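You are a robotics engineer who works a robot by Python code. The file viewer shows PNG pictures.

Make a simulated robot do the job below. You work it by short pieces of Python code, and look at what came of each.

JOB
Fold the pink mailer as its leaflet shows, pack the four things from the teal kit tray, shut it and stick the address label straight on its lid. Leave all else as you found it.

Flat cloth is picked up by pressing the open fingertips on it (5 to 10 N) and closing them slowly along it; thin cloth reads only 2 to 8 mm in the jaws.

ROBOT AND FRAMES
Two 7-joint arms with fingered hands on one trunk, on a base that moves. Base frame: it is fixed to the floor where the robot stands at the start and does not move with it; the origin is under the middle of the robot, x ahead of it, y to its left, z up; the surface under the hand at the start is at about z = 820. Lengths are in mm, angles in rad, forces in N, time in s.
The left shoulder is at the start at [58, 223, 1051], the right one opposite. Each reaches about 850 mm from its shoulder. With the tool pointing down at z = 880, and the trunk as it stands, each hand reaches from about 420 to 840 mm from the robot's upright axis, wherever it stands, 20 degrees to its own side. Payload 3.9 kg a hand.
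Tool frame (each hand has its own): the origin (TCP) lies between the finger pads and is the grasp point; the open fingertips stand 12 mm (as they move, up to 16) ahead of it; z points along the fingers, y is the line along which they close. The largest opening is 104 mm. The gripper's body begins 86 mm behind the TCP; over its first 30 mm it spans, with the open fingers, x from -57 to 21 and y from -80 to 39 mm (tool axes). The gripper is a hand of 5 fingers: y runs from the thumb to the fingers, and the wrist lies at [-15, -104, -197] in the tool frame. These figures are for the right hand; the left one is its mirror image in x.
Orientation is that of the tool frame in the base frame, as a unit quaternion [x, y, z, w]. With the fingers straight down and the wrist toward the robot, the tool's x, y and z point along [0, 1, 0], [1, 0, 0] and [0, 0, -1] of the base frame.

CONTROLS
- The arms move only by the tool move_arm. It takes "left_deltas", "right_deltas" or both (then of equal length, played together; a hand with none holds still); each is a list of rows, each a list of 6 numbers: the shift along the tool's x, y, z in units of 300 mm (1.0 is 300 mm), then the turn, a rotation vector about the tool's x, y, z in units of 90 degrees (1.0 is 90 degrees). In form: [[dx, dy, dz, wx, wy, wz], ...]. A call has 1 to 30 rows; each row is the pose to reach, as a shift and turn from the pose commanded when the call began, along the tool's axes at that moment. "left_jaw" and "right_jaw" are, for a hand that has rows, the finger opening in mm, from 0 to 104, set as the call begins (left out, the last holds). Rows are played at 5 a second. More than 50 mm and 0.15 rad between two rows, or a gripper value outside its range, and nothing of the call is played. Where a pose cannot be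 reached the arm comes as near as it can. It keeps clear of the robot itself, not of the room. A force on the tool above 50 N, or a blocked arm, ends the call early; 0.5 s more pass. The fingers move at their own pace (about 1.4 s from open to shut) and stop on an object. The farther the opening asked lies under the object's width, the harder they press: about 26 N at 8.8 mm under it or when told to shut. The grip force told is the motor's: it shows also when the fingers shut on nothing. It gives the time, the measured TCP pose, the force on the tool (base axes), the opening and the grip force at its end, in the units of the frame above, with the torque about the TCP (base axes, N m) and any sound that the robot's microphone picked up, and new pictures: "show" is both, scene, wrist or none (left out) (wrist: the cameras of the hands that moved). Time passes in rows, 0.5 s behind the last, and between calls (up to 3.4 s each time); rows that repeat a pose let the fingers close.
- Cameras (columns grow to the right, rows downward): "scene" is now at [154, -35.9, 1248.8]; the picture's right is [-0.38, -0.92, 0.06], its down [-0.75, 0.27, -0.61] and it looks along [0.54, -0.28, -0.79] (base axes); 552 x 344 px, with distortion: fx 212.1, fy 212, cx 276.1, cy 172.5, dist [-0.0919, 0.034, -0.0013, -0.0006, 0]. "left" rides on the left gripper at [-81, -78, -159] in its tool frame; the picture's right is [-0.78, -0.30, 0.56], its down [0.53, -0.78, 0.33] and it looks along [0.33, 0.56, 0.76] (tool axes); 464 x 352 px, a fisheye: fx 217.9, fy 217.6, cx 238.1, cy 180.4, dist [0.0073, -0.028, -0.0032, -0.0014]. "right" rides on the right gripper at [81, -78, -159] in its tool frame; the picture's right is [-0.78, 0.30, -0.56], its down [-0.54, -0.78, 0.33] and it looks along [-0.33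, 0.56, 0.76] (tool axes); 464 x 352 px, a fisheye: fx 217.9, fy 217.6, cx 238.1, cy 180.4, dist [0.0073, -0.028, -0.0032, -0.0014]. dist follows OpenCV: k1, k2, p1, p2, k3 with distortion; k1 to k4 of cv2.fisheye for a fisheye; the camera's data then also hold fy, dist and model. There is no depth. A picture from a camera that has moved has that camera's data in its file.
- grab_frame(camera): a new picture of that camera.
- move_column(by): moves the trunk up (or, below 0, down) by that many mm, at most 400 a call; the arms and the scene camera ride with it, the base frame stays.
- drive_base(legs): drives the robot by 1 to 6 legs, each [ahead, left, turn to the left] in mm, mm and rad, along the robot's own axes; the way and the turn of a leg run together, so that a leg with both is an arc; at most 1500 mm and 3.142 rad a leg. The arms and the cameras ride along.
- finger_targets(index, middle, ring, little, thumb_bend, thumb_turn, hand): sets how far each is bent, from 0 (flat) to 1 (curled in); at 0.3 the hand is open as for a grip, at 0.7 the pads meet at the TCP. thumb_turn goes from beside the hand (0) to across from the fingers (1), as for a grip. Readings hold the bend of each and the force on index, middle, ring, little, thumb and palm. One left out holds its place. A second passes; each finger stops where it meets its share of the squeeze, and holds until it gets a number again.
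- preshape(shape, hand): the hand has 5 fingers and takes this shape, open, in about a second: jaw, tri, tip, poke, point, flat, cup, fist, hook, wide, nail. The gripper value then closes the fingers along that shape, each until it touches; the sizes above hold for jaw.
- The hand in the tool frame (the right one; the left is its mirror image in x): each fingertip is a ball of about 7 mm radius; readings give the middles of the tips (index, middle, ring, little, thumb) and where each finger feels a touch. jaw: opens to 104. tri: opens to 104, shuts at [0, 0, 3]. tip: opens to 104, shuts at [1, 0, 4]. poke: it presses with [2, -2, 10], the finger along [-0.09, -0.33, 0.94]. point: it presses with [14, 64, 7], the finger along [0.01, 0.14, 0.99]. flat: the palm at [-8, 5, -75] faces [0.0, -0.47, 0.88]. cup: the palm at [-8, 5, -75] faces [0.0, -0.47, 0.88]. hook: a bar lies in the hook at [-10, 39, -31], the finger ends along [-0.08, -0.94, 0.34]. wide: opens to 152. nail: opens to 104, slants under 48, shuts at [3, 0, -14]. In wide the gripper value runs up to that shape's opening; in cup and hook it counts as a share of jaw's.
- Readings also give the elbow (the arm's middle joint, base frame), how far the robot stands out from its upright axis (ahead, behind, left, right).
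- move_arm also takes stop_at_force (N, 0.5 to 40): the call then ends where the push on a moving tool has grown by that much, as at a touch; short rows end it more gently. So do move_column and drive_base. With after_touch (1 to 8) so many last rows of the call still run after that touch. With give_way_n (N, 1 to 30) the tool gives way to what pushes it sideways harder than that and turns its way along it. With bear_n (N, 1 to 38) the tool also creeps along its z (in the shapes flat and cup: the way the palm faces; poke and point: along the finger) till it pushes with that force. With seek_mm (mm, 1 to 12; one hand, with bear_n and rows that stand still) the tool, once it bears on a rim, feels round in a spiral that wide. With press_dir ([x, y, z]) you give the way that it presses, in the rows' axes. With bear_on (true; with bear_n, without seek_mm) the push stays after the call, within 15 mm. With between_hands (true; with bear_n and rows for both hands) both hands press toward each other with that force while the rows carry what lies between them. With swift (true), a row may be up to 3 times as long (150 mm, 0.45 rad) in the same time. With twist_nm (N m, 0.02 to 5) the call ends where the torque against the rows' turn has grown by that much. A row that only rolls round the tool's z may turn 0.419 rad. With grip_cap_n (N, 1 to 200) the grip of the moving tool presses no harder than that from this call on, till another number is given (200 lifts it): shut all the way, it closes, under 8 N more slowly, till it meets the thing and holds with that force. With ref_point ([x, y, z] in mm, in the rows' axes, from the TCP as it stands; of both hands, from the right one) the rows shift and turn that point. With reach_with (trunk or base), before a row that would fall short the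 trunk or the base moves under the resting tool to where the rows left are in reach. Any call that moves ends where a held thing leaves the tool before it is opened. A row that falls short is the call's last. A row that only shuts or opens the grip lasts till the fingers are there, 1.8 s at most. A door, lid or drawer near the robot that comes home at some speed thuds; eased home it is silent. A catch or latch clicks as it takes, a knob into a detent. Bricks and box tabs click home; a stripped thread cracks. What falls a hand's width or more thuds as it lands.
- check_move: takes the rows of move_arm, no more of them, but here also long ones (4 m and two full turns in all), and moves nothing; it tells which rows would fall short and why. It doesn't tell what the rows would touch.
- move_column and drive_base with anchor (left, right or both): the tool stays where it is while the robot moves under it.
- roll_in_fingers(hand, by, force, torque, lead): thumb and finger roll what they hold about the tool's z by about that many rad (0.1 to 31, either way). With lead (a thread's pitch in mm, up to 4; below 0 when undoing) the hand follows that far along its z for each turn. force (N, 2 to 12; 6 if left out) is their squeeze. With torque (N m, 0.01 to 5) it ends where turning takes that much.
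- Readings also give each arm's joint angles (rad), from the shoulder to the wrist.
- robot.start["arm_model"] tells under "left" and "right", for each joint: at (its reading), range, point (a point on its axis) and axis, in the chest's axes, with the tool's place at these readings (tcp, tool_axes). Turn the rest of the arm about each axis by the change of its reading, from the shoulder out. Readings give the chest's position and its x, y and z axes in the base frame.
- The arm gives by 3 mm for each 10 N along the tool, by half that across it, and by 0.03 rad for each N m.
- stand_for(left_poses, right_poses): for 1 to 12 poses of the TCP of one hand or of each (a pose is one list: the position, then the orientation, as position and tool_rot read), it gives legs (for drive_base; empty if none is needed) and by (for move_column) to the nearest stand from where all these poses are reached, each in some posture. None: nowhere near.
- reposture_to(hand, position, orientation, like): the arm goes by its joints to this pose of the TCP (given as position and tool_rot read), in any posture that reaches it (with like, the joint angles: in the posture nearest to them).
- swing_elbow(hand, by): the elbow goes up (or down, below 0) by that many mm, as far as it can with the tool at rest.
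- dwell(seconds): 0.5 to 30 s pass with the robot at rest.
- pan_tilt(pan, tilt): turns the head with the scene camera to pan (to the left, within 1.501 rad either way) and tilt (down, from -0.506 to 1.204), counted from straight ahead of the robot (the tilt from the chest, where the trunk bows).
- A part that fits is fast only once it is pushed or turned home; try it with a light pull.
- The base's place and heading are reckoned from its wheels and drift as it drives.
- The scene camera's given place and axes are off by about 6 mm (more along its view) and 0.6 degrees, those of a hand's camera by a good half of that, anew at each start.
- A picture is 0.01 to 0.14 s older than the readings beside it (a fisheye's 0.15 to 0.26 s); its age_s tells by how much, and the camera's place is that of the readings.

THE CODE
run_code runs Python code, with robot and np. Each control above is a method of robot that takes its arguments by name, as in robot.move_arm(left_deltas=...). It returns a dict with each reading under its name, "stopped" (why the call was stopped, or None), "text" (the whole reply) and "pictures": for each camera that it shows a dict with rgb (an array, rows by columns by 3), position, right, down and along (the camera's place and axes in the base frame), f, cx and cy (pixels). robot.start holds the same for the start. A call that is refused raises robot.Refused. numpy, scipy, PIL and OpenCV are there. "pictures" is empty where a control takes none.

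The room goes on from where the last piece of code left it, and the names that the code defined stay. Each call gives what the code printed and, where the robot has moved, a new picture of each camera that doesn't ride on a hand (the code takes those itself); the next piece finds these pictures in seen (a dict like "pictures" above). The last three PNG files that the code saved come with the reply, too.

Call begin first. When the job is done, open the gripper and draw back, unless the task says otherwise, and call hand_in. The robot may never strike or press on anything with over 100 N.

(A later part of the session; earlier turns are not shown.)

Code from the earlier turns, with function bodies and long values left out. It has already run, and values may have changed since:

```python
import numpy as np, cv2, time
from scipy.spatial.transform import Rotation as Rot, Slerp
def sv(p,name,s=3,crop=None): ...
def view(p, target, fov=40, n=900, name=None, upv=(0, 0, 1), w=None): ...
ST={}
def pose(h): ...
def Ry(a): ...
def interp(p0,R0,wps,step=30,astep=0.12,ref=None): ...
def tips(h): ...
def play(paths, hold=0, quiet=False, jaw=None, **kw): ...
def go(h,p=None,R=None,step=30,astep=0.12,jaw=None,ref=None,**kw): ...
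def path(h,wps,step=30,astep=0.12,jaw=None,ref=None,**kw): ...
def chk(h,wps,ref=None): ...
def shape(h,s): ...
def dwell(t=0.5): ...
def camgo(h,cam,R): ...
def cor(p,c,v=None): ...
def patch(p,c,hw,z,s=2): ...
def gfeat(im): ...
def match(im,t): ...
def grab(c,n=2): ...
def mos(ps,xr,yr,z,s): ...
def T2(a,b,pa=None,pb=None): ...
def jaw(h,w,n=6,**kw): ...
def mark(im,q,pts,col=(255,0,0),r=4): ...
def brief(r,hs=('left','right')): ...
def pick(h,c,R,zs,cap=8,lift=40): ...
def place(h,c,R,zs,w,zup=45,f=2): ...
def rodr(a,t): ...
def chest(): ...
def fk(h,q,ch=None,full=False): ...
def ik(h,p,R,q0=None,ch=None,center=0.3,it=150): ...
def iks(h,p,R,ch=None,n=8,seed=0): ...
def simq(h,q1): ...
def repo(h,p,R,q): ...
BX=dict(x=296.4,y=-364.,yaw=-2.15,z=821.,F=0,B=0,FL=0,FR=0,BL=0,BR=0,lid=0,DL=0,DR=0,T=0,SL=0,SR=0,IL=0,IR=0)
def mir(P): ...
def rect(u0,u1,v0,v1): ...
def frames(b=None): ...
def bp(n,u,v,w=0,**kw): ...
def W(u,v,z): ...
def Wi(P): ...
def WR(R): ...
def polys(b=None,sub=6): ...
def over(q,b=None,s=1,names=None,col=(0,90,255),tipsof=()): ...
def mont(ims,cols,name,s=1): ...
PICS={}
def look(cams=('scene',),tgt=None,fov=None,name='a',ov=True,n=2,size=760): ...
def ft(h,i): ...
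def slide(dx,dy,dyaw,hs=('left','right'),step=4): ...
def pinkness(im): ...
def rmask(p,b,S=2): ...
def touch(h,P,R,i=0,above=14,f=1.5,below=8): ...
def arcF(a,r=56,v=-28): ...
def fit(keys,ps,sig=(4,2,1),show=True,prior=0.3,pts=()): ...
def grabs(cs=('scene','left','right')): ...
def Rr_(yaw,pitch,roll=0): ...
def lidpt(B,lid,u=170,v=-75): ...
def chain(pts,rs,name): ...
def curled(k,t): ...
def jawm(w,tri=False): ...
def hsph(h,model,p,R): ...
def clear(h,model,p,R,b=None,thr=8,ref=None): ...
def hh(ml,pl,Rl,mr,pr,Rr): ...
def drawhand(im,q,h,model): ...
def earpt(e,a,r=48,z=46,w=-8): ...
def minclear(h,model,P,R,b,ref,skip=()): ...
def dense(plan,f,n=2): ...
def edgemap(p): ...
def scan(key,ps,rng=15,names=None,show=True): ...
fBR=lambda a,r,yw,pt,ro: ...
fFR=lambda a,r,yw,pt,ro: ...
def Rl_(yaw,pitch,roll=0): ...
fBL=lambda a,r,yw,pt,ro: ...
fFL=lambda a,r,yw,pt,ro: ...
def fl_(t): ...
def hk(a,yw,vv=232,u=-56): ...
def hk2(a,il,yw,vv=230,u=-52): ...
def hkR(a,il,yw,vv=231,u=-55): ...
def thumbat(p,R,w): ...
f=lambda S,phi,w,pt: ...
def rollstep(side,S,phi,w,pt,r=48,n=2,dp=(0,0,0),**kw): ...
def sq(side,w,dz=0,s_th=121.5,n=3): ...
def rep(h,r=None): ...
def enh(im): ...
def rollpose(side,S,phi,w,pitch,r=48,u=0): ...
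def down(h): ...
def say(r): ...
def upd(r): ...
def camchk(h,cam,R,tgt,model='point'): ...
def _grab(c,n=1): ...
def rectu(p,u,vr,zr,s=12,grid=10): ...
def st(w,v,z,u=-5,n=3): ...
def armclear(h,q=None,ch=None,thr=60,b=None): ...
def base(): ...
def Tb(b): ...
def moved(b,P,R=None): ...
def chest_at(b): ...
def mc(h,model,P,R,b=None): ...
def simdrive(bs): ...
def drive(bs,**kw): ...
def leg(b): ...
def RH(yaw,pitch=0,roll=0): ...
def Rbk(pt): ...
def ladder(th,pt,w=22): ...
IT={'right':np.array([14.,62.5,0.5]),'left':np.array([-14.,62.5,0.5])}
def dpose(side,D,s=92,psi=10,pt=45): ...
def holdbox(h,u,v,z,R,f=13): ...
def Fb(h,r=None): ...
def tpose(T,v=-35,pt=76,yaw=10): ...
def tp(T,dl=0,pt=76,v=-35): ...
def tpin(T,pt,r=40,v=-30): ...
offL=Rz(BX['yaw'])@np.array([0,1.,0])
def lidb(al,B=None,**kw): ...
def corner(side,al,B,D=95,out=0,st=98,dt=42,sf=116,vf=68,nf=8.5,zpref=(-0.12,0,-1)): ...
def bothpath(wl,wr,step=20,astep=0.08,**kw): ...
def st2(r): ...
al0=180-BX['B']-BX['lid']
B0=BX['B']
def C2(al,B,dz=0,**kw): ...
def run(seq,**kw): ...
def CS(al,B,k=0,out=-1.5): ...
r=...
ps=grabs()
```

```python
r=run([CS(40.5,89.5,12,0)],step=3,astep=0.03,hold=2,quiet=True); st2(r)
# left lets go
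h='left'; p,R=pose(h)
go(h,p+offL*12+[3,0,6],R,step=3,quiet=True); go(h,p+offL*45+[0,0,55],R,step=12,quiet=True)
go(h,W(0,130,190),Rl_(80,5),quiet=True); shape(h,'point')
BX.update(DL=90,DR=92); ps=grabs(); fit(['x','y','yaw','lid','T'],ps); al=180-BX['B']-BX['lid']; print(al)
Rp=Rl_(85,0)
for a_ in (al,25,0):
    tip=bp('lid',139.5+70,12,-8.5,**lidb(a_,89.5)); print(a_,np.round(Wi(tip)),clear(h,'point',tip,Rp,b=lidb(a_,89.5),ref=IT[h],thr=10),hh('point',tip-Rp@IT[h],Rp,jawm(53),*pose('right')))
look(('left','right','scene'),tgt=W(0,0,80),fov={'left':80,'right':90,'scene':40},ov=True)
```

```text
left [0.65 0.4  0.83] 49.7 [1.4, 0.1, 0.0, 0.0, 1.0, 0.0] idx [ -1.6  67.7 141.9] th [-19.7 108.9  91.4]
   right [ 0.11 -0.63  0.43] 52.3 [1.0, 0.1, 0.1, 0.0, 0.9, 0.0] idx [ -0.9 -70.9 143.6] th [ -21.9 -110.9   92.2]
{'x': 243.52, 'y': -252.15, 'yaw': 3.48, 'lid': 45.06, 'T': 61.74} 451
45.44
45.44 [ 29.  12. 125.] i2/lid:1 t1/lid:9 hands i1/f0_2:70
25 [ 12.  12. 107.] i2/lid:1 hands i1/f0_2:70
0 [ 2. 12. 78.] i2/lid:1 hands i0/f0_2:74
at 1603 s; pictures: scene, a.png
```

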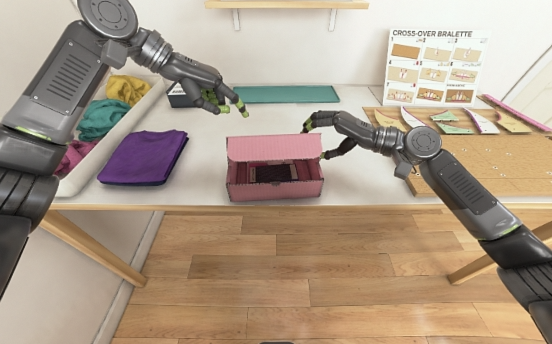

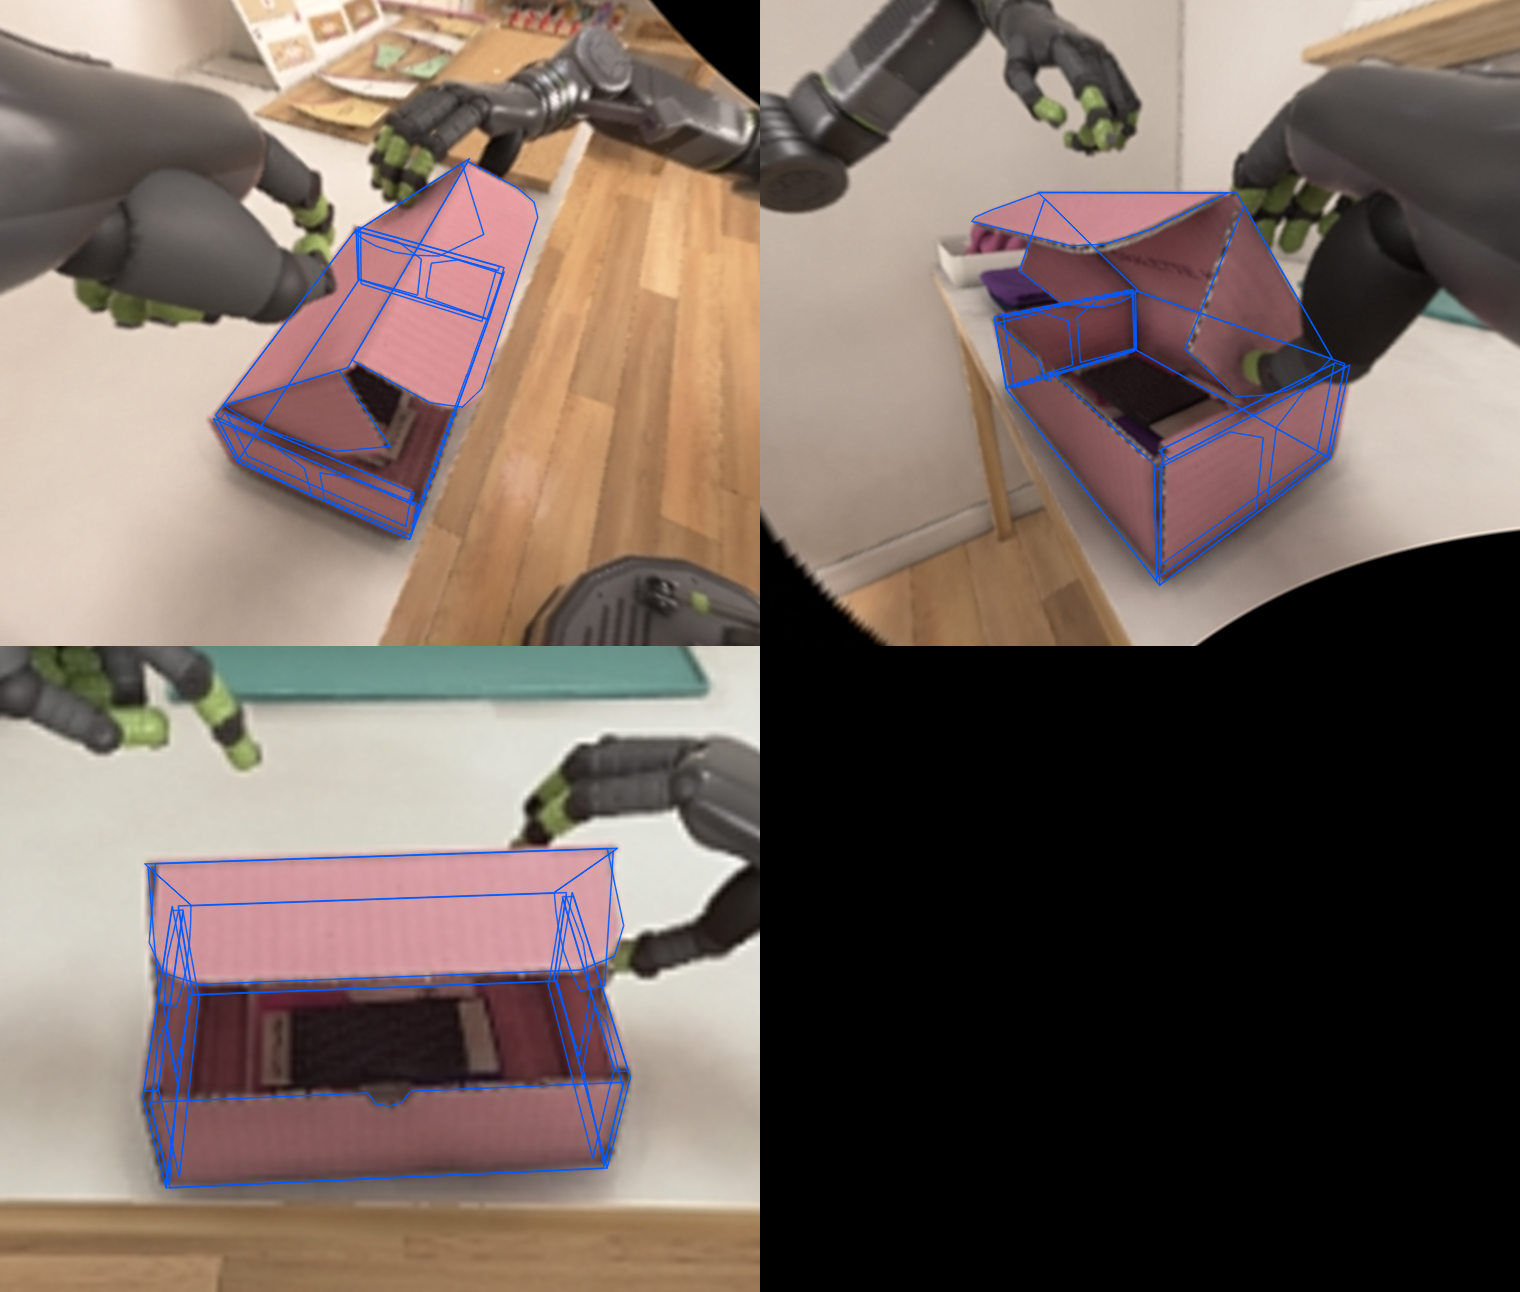

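```python
def Tt(al,T,r,v=0,B=89.5,off=8.5): return bp('T',279+r,v,-off,**lidb(al,B,T=T))
Rt=Rl_(20,25)
wps=[(W(-60,40,215),Rl_(45,15)),(Tt(45.4,62,30,5,off=30),Rt),(Tt(45.4,62,30,5,off=13),Rt)]
for a,b in wps+[(Tt(41,72,30,5),Rt)]: print(np.round(Wi(a)),clear(h,'point',a,b,ref=IT[h],thr=10),hh('point',a-b@IT[h],b,jawm(53),*pose('right')),np.round(ik(h,a-b@IT[h],b)[1:],2))
r=path(h,wps,ref=IT[h],step=30,astep=0.14,quiet=True)
r=path(h,[(Tt(41,72,30,5),Rt)],ref=IT[h],step=3,hold=1,quiet=True); st2(r)
BX.update(lidb(42,89.5,T=72)); ps=grabs(); fit(['x','y','yaw','lid','T'],ps); print(180-BX['B']-BX['lid'])
look(('left','right','scene'),tgt=W(0,0,80),fov={'left':80,'right':90,'scene':40},ov=True)
```

```text
[-60.  40. 215.]  hands i2/f0_1:132 [0.   0.38]
[-63.   5. 189.]  hands i2/f0_1:98 [0.   0.14]
[-58.   5. 173.] i2/T:5 hands i2/f0_1:92 [0.   0.14]
[-63.   5. 153.] i2/T:-7 i1/T:3 hands i2/f0_2:92 [0.   0.11]
   left [0.7  0.06 2.  ] 0.1 [1.9, 0.0, 0.0, 0.0, 0.0, 0.0] idx [-63.7   5.3 152. ] th [-101.9   16.   163.6]
   right [ 0.34 -1.02  0.  ] 52.8 [0.0, 0.1, 0.1, 0.1, 1.1, 0.1] idx [ 10.2 -69.9 141.8] th [  -9.7 -109.6   90.5]
{'x': 243.0, 'y': -251.94, 'yaw': 3.04, 'lid': 47.8, 'T': 69.7} 630
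42.7
at 1608 s; pictures: scene, a.png
```

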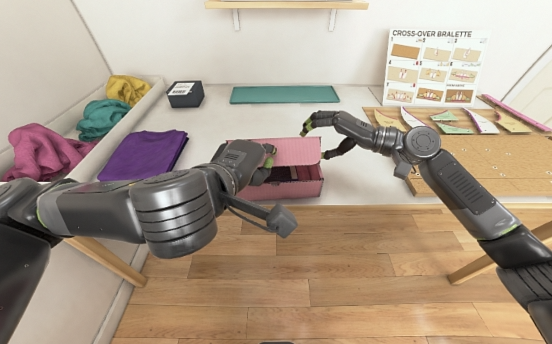

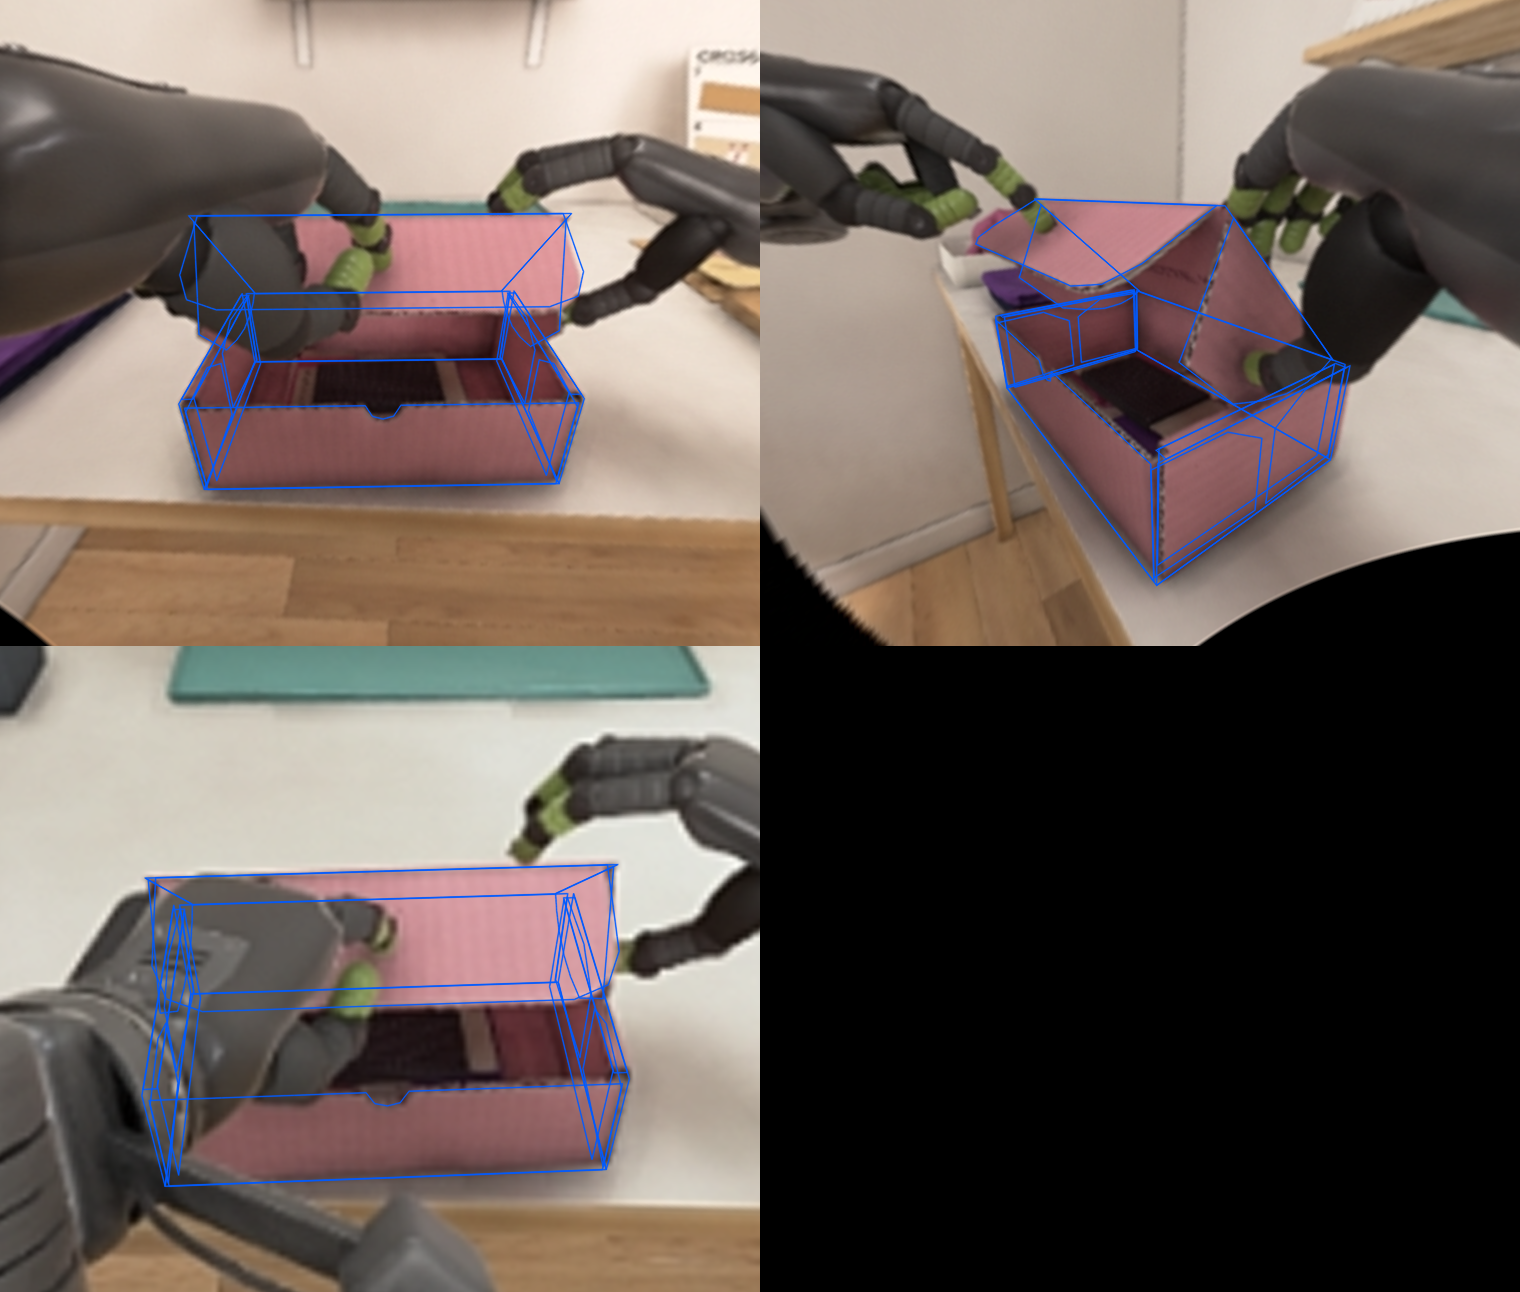

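```python
h='right'; p,R=pose(h)
go(h,p-offL*12+[3,0,6],R,step=4,quiet=True); go(h,p-offL*45+[5,0,55],R,step=15,quiet=True)
go(h,W(10,-130,190),Rr_(85,0),quiet=True); shape(h,'point')
ps=grabs(); fit(['x','y','yaw','lid','T'],ps); al=180-BX['B']-BX['lid']; print(al)
def Lt(al,s=75,v=-3,B=89.5,off=8.5): return bp('lid',139.5+s,v,-off,**lidb(al,B))
Rp=Rr_(85,0)
r=path(h,[(Lt(al,off=35),Rp),(Lt(al,off=12),Rp)],ref=IT[h],step=20,quiet=True)
r=path(h,[(Lt(al-0.5),Rp)],ref=IT[h],step=2,hold=1,quiet=True); st2(r)
Rt2=Rl_(48,30)
for a_,T,rr in [(41,72,32),(38,82,42),(35,93,48),(31,104,50),(27,105,50),(24,105,48),(21,104,42)]:
    a=Tt(a_,T,rr,5); b=lidb(a_,89.5,T=T)
    print(a_,T,np.round(Wi(a)),'tip',np.round(Wi(Tt(a_,T,62,0,off=1.5)),1),clear('left','point',a,Rt2,b=b,ref=IT['left'],thr=6),hh('point',a-Rt2@IT['left'],Rt2,'point',Lt(a_)-Rp@IT[h],Rp),np.round(ik('left',a-Rt2@IT['left'],Rt2)[1:],2))
```

```text
off target right [-2.   3.4  2.9] 0.005
{'x': 247.28, 'y': -253.45, 'yaw': 2.45, 'lid': 49.08, 'T': 68.63} 451
41.42
   left [-0.62 -0.47  2.  ] 0.0 [1.6, 0.0, 0.0, 0.0, 0.0, 0.0] idx [-67.9   4.8 152.6] th [-106.1   15.7  162.8]
   right [-0.79  0.13  0.3 ] 96.1 [0.0, 0.0, 0.0, 0.0, 0.0, 0.0] idx [ 21.3  -4.8 126. ] th [ 14.4 -34.3 153.3]
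41 72 [-65.   5. 152.] tip [-87.1  -0.  130.4] i2/T:1 hands i2/i1:72 [0.   0.24]
38 82 [-74.   5. 132.] tip [-83.5   0.  113.4] i2/T:1 hands i2/i1:78 [0.   0.21]
35 93 [-75.   5. 113.] tip [-76.3   0.   97.7] i2/T:1 hands i2/i2:77 [0.   0.21]
31 104 [-70.   5.  96.] tip [-67.   -0.   82.5] i2/T:1 hands i2/i2:72 [0.   0.23]
27 105 [-71.   5.  86.] tip [-66.6  -0.   72.5] i2/T:1 hands i2/i2:71 [0.   0.24]
24 105 [-71.   5.  80.] tip [-66.5  -0.   65.2] i2/T:1 i2/F:6 hands i2/i2:70 [0.   0.24]
21 104 [-72.   5.  79.] tip [-67.2  -0.   58.1] i2/T:1 i2/F:5 hands i2/i2:68 [0.   0.24]
at 1617 s; pictures: scene
```

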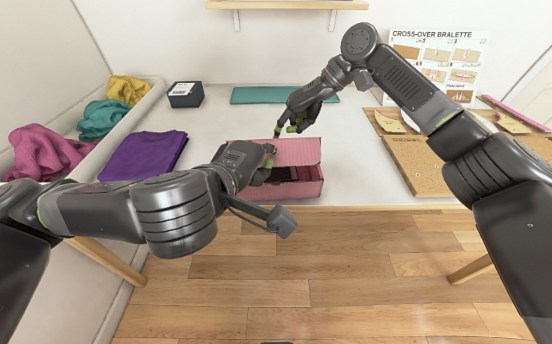

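```python
def TK(a_,T,rr,s=75):
    return (Tt(a_,T,rr,5)-Rt2@IT['left'],Rt2),(Lt(a_,s)-Rp@IT['right'],Rp)
for seq in ([TK(40.5,72,35),TK(38,82,43)],[TK(35,93,48),TK(30,104,50)]):
    r=run(seq,step=2.5,astep=0.05,hold=2,quiet=True); st2(r)
    if max(np.linalg.norm(Fb(k,r)) for k in ('left','right'))>9: break
BX.update(lidb(30,89.5,T=103)); ps=grabs(); fit(['x','y','yaw','lid','T'],ps); print(180-BX['B']-BX['lid'])
look(('left','right','scene'),tgt=W(-50,0,80),fov={'left':70,'right':70,'scene':35},ov=False)
mont([over(PICS[k+'v']) for k in ('left','right')],2,'b')
```

```text
left [-0.68 -0.36  1.29] 96.0 [1.9, 0.1, 0.0, 0.0, 0.0, 0.0] idx [-74.3   5.3 133.8] th [-104.    33.6  139.7]
   right [-0.14 -0.07  0.02] 96.1 [0.0, 0.1, 0.0, 0.0, 0.0, 0.1] idx [ 19.6  -3.5 122.6] th [ 12.8 -33.  149.9]
   left [-1.27  0.44  0.97] 96.0 [2.0, 0.0, 0.0, 0.0, 0.0, 0.0] idx [-68.3   5.5  94.7] th [-97.7  33.7 101.4]
   right [0.15 0.12 0.26] 0.0 [0.4, 0.0, 0.0, 0.1, 0.0, 0.0] idx [ 12.3  -2.  115. ] th [  7.  -33.4 142.3]
{'x': 271.29, 'y': -252.1, 'yaw': 1.35, 'lid': 65.92, 'T': 72.31} 417
24.58
at 1627 s; pictures: scene, a.png, b.png
```

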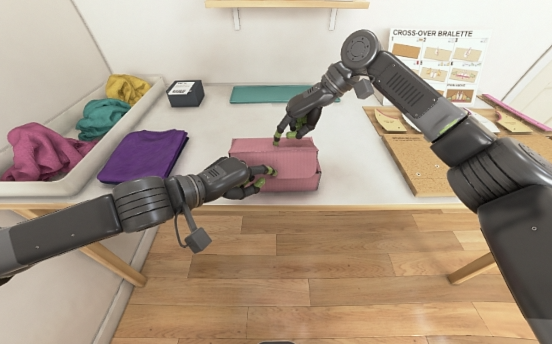

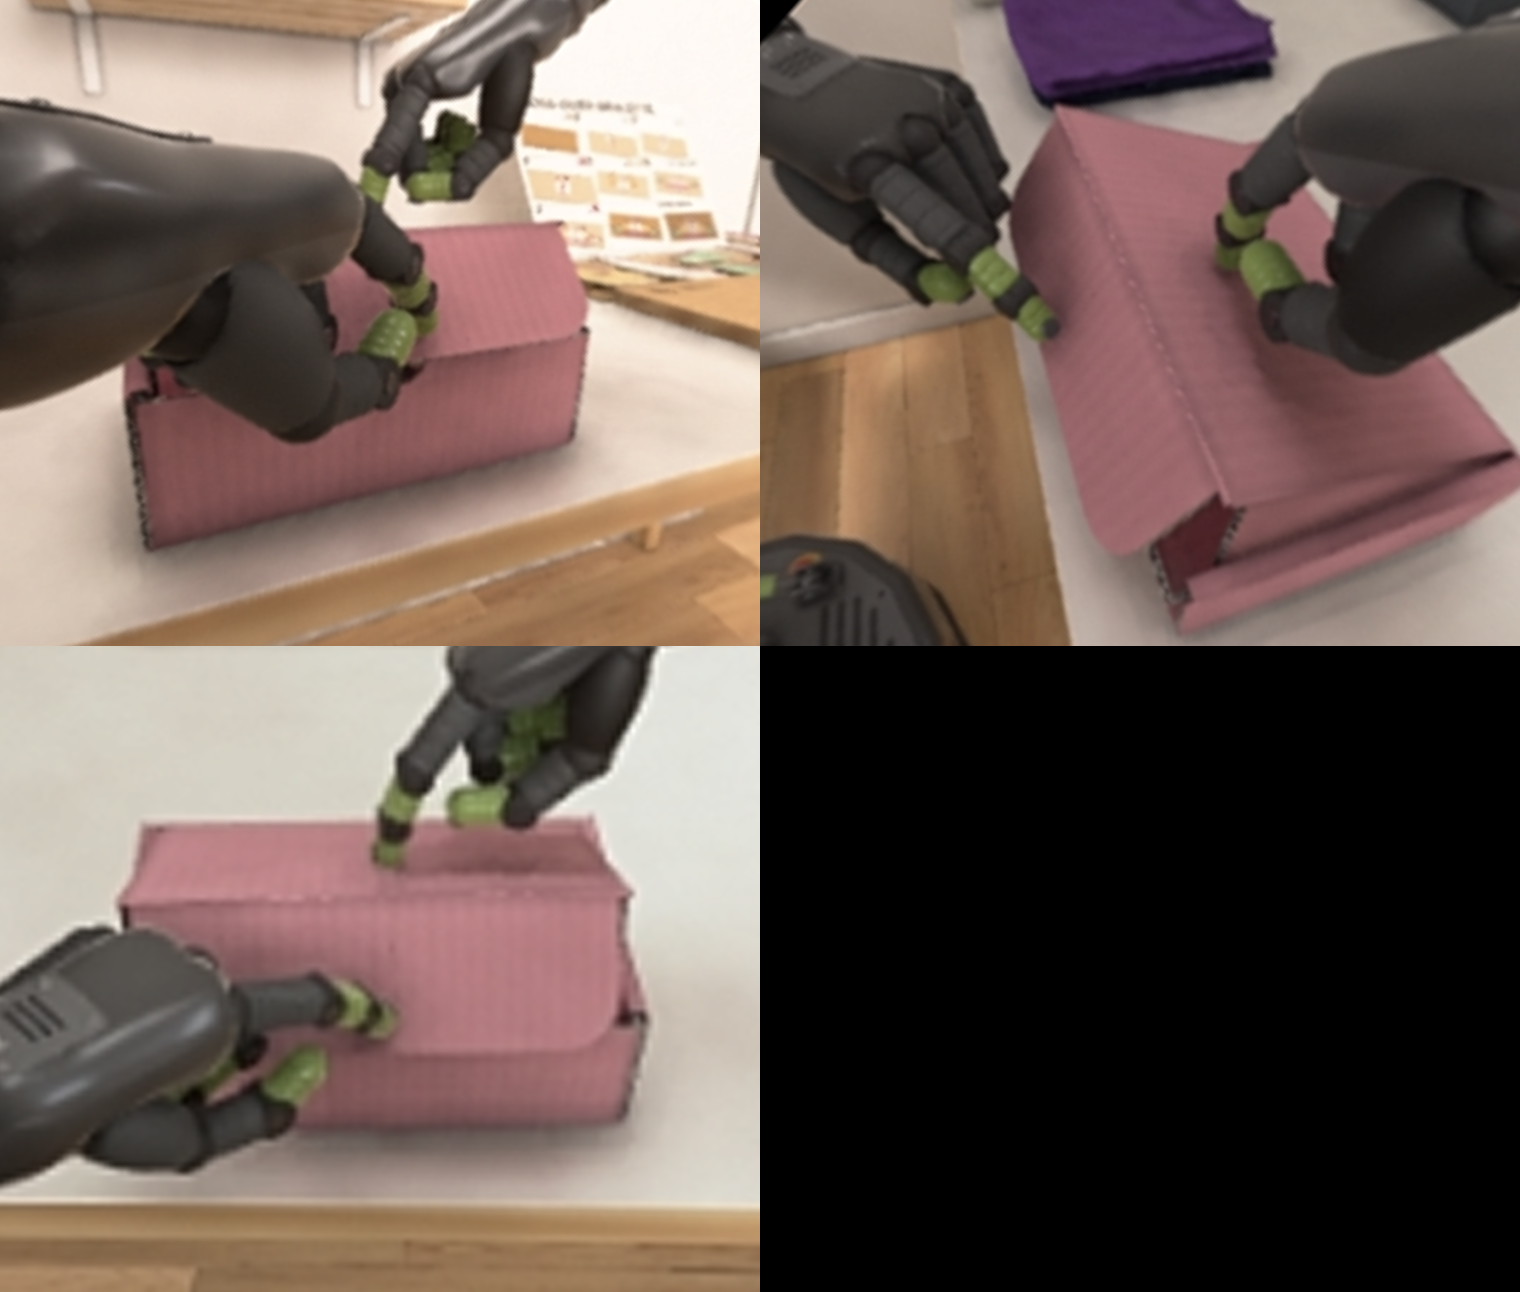

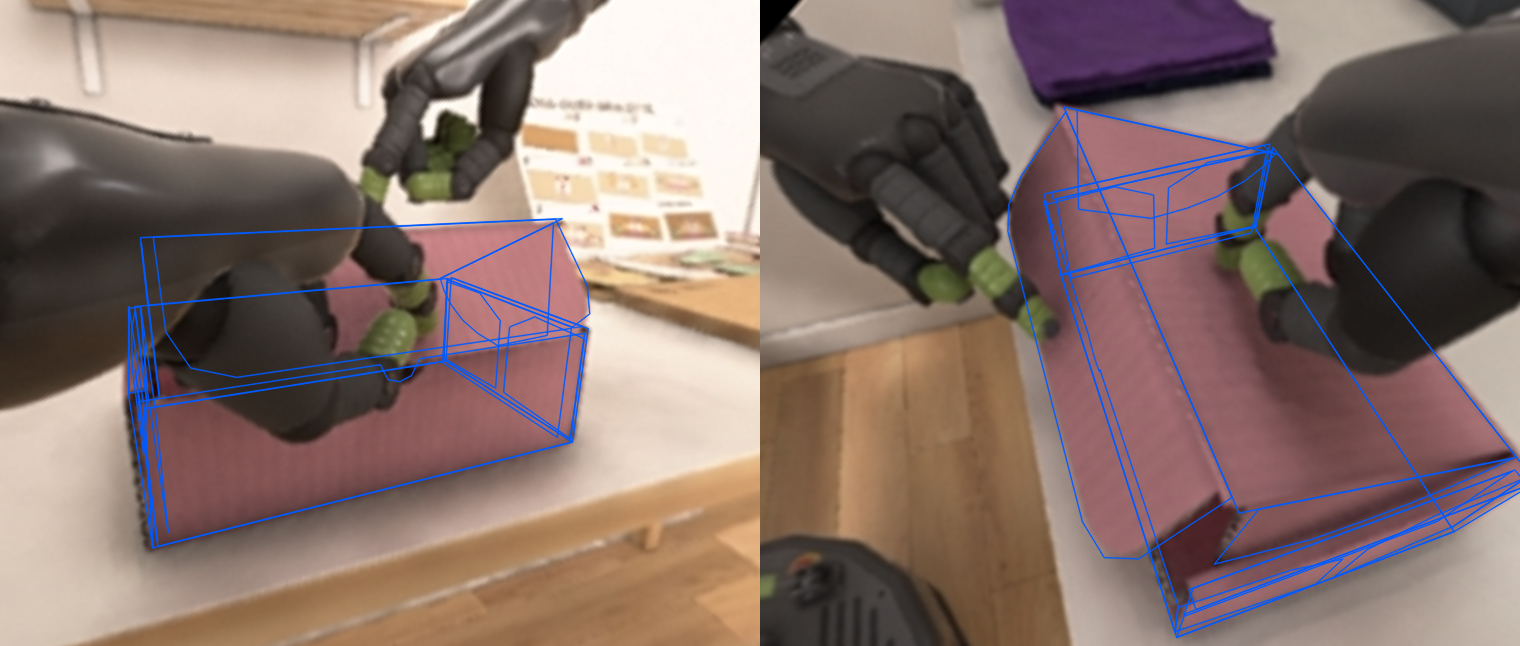

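```python
def brace(al,w=100,zf=52,v=6,back=0,yaw=0):
    fi=W(71.5+8.5+back,v,zf)
    best=None
    for pt in np.arange(-50,0,0.25):
        R=Rr_(yaw,pt); P=fi-R@np.array([6,w/2+7,3.5]); th=P+R@np.array([0,-w/2-7,2.5])
        Rl,t=frames({**BX,**lidb(al,89.5)})['lid']; d=-(Rl.T@(th-t))[2]-8
        if best is None or abs(d)<best[0]: best=(abs(d),P,R,pt,(Rl.T@(th-t))[0]-139.5)
    return best[1],best[2],best[3],best[4]
for a_ in (31,24,15,5):
    P,R,pt,s=brace(a_); b=lidb(a_,89.5,T=100)
    print(a_,pt,round(s),np.round(Wi(P)),clear('right',jawm(100),P,R,b=b,thr=8),'|',hh('point',Tt(max(a_,22),104,50,-3)-Rt2@IT['left'],Rt2,jawm(100),P,R),np.round(ik('right',P,R)[1:],2))
P,R,pt,s=brace(33,back=8)
print(chk('right',[(pose('right')[0]+[0,0,50],Rp),(P+[0,-40,70],Rr_(40,-15)),(P+[0,0,60],R),(P,R)]))
```

```text
31 -40.0 97 [39.  0. 91.] t2/lid:-1 f0_2/B:-0 f1_2/B:-0 f2_2/B:2 | hands i2/t2:55 [33.02  0.21]
24 -34.0 98 [35.  0. 87.] t2/lid:-1 f0_2/B:-0 f1_2/B:-0 f2_2/B:2 | hands i1/t2:54 [10.64  0.  ]
15 -26.0 100 [30.  0. 80.] t2/lid:-1 f0_2/B:-0 f1_2/B:-0 f2_2/B:2 f3_2/B:7 f2_2/lid:7 f3_2/lid:7 f0_2/lid:8 f0_1/lid:8 f0_1/B:8 | hands i2/t2:43 [0.   0.37]
5 -17.0 102 [27.  0. 72.] t2/lid:-1 f0_2/B:-0 f1_2/B:-0 f2_2/B:1 f3_2/B:5 f3_2/lid:5 f0_1/lid:5 f0_1/B:5 f2_2/lid:5 f0_2/lid:6 f1_1/lid:6 f1_1/B:6 f1_2/lid:6 f2_1/lid:6 f2_1/B:6 | hands i2/t2:31 [0.   0.51]
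right hand would fall short: row 3, 4 (row 3: the arm is stretched; short by 24.0 mm and 0.471 rad; no clear posture reaches the last pose from here; it does with the base 100.0 mm ahead and 0.0 to the left; it does with the tool turned by [0.297, -0.367, -0.244] rad about the base axes; with reach_with the robot looks for a place from which the rows are in reach)
right fingertips at the last pose, as now bent (base frame): [[364.0, -236.0, 870.0], [348.0, -261.0, 959.0], [349.0, -276.0, 965.0], [352.0, -287.0, 967.0], [357.0, -233.0, 911.0]]
at 1627 s; pictures: scene
```

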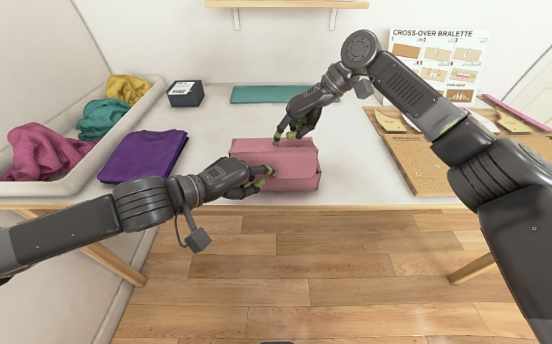

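```python
def brace(al,w=100,zf=54,v=6,back=0,yaw=0,roll=40):
    fi=W(71.5+8.5+back,v,zf)
    best=None; Rl,t=frames({**BX,**lidb(al,89.5)})['lid']
    for pt in np.arange(-50,0,0.25):
        R=Rr_(yaw,pt)@Ry(roll); P=fi-R@np.array([6,w/2+7,3.5]); th=P+R@np.array([0,-w/2-7,2.5])
        d=-(Rl.T@(th-t))[2]-8
        if best is None or abs(d)<best[0]: best=(abs(d),P,R,pt,(Rl.T@(th-t))[0]-139.5)
    return best[1],best[2],best[3],best[4]
for yw,ro in ((0,40),(15,35),(20,45)):
  for a_ in (32,24,15):
    P,R,pt,s=brace(a_,yaw=yw,roll=ro); b=lidb(a_,89.5,T=100)
    print(yw,ro,a_,pt,round(s),np.round(Wi(P)),clear('right',jawm(100),P,R,b=b,thr=5),'|',hh('point',Tt(max(a_,22),104,50,-3)-Rt2@IT['left'],Rt2,jawm(100),P,R),np.round(ik('right',P,R)[1:],2))
```

```text
0 40 32 -42.0 98 [37. -1. 91.] f3_2/B:-8 f1_2/B:-7 f2_2/B:-6 f3_1/B:-5 f2_1/B:-3 t2/lid:-2 f0_2/B:-0 f3_0/B:0 f3_0/lid:0 f3_1/lid:1 f1_1/B:2 | hands i2/t2:55 [0.   0.56]
0 40 24 -35.0 99 [33. -1. 86.] f3_2/B:-7 f2_2/B:-6 f1_2/B:-6 f3_1/B:-5 f2_1/B:-3 f3_0/B:-2 f3_0/lid:-2 t2/lid:-2 f3_1/lid:-1 f0_2/B:-0 f1_1/B:2 f2_0/B:4 f2_0/lid:4 f2_1/lid:4 | hands i1/t2:53 [0.   0.68]
0 40 15 -27.0 101 [29. -1. 79.] f3_2/B:-7 f2_2/B:-7 f1_2/B:-5 f3_1/B:-5 f3_0/B:-4 f3_0/lid:-4 f3_1/lid:-3 f2_1/B:-2 t2/lid:-2 f0_2/B:-0 f2_0/B:2 f2_0/lid:2 f1_1/B:2 f2_1/lid:3 | hands i2/t2:43 [0.   0.76]
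15 35 32 -40.75 94 [ 40. -12.  91.] f1_2/B:-3 f2_2/B:-2 t2/lid:-1 f0_2/B:-0 f3_2/B:4 | hands i2/t2:59 [14.66  0.  ]
15 35 24 -34.0 95 [ 36. -13.  85.] f1_2/B:-2 t2/lid:-1 f2_2/B:-1 f0_2/B:-0 | hands i2/t2:60 [0.   0.48]
15 35 15 -26.25 96 [ 32. -14.  79.] t2/lid:-1 f1_2/B:-1 f0_2/B:-0 f2_2/B:1 | hands i2/t2:51 [0.   0.65]
20 45 32 -40.5 92 [ 40. -16.  90.] f2_2/B:-4 f1_2/B:-3 t2/lid:-1 f0_2/B:-0 f3_2/B:2 | hands i2/t2:63 [13.04  0.25]
20 45 24 -33.75 93 [ 37. -17.  84.] f1_2/B:-2 f2_2/B:-2 t2/lid:-1 f0_2/B:-0 f3_2/B:4 | hands i2/t2:63 [0.   0.44]
20 45 15 -26.25 93 [ 34. -18.  78.] t2/lid:-1 f1_2/B:-1 f0_2/B:-0 f2_2/B:0 | hands i2/t2:56 [0.   0.63]
at 1627 s; pictures: none, as the robot has not moved
```

```python
h='right'
KB=dict(yaw=8,roll=47)
P,R,pt,s=brace(33,back=20,**KB)
wps=[(pose(h)[0]+[0,0,45],Rp),(P+[-10,-50,70],Rr_(45,-15)@Ry(20)),(P+[0,0,55],R)]
print(chk(h,wps+[(P,R)])[:200]); print([clear(h,jawm(100),a,b,thr=10) for a,b in wps+[(P,R)]],[hh('point',*pose('left'),jawm(100),a,b) for a,b in wps])
print(clear(h,jawm(100),*brace(32,back=5,**KB)[:2],b=lidb(32,89.5),thr=5))
```

```text
every row is in reach
right fingertips at the last pose, as now bent (base frame): [[379.0, -239.0, 876.0], [347.0, -304.0, 936.0], [342.0, -319.0, 932.0], [340.0, -330.0, 926.0], [369.0, -259.0, 912.
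['', '', '', ''] ['hands i1/f0_2:94', 'hands i2/t2:142', 'hands i1/t2:113']
f2_2/B:-6 f3_2/B:-4 f1_2/B:-1 t2/lid:-1 f3_1/B:3 f2_1/B:4 f0_2/B:5
at 1627 s; pictures: scene
```

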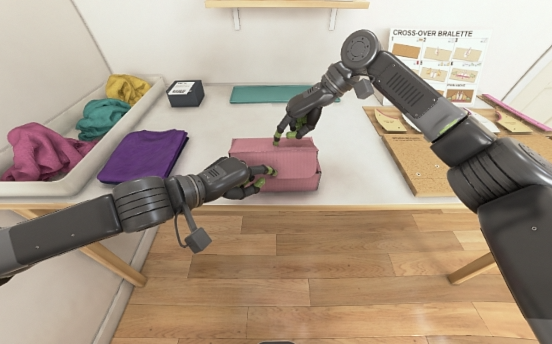

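```python
path(h,wps[:1],quiet=True); shape(h,'jaw'); jaw(h,100,3)
r=path(h,wps[1:],step=25,astep=0.12,quiet=True)
ps=grabs(); fit(['x','y','yaw','lid','T'],ps); print(180-BX['B']-BX['lid'])
P,R,pt,s=brace(34,back=20,**KB)
r=go(h,P,R,step=8,hold=1,quiet=True); st2(r); print(np.round(Wi(tips(h)),1))
P,R,pt,s=brace(33,back=10,**KB)
r=go(h,P,R,step=2,hold=2,quiet=True); st2(r); print(np.round(Wi(tips(h)),1))
ps=grabs(); fit(['x','y','yaw','lid','T'],ps); print(180-BX['B']-BX['lid'])
look(('left','right','scene'),tgt=W(-10,0,80),fov={'left':70,'right':80,'scene':35},ov=True)
```

```text
{'x': 272.13, 'y': -248.51, 'yaw': 0.69, 'lid': 66.43, 'T': 67.91} 459
24.069999999999993
   left [ 0.29 -0.7   1.1 ] 0.0 [0.8, 0.0, 0.1, 0.0, 0.1, 0.0] idx [-91.6  -1.7  92.9] th [-122.9   25.2   99.6]
   right [-0.3  0.2 -0.4] 97.4 [0.0, 0.0, 0.0, 0.1, 0.0, 0.0] idx [99.3  8.3 56.5] th [  9.  -10.5 122.4]
[[ 99.3   8.3  56.5]
 [ 94.2  -4.9  45.8]
 [ 90.4 -18.8  37.3]
 [ 94.6 -43.7  38.8]
 [  9.  -10.5 122.4]]
   left [-0.39  0.05  0.57] 0.0 [1.5, 0.0, 0.0, 0.1, 0.0, 0.1] idx [-93.5  -2.8  92.9] th [-122.9   25.    99.9]
   right [1.51 0.27 0.59] 97.4 [0.0, 0.1, 1.9, 0.0, 0.0, 0.0] idx [90.5  8.1 55.8] th [  3.  -10.5 125.6]
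[[ 90.5   8.1  55.8]
 [ 85.   -5.2  45.4]
 [ 83.3 -18.7  36.6]
 [ 85.2 -43.9  38.7]
 [  3.  -10.5 125.6]]
{'x': 272.74, 'y': -248.37, 'yaw': 0.76, 'lid': 66.27, 'T': 62.57} 444
24.230000000000004
at 1638 s; pictures: scene, a.png
```

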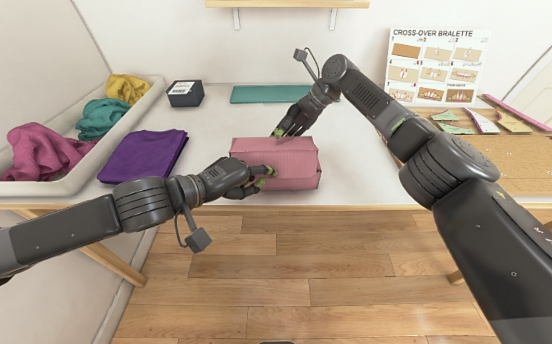

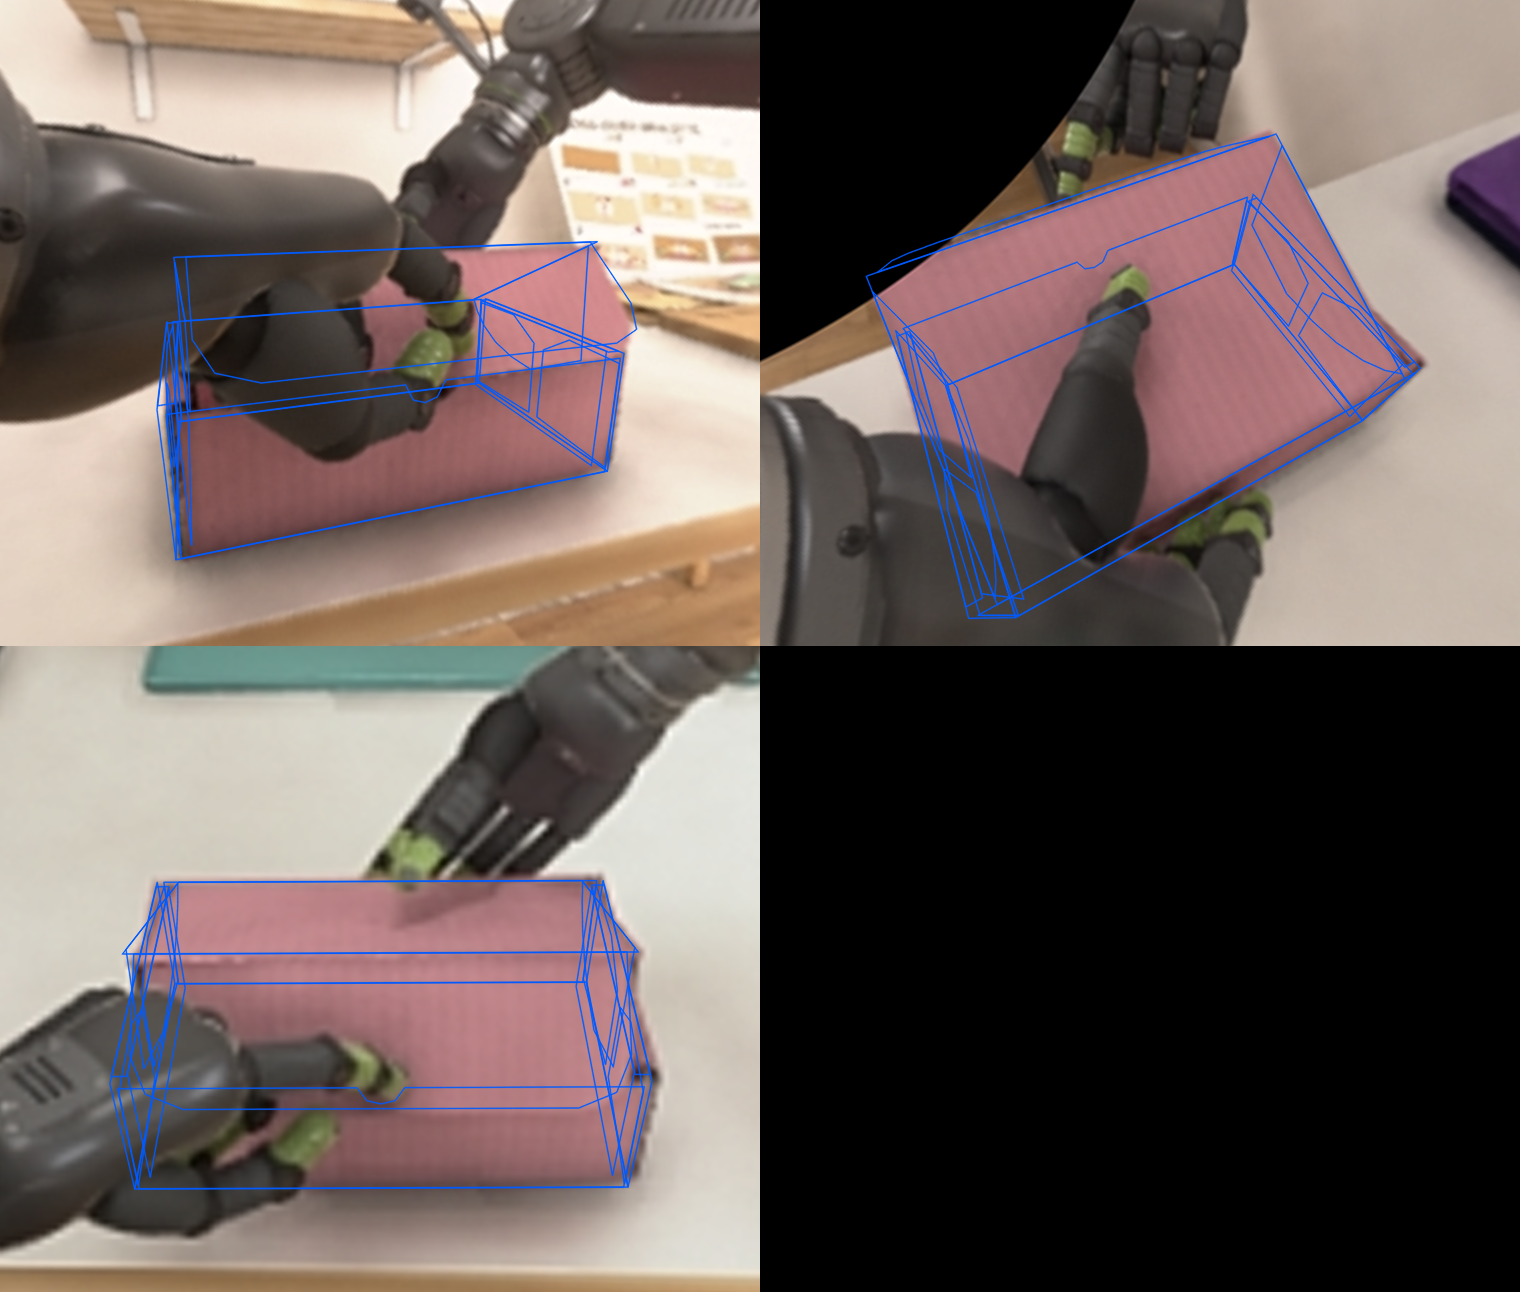

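```python
pl=grab('left',5); psn=grab('scene',5); pr=grab('right',5)
q1=view(pl,W(-72,0,55),fov=62,n=800,w=1300); q2=view(psn,W(-30,0,55),fov=30,n=800,w=1300)
sv(q1['rgb'],'a',1); sv(q2['rgb'],'b',1)
```

```text
at 1638 s; pictures: a.png, b.png
```

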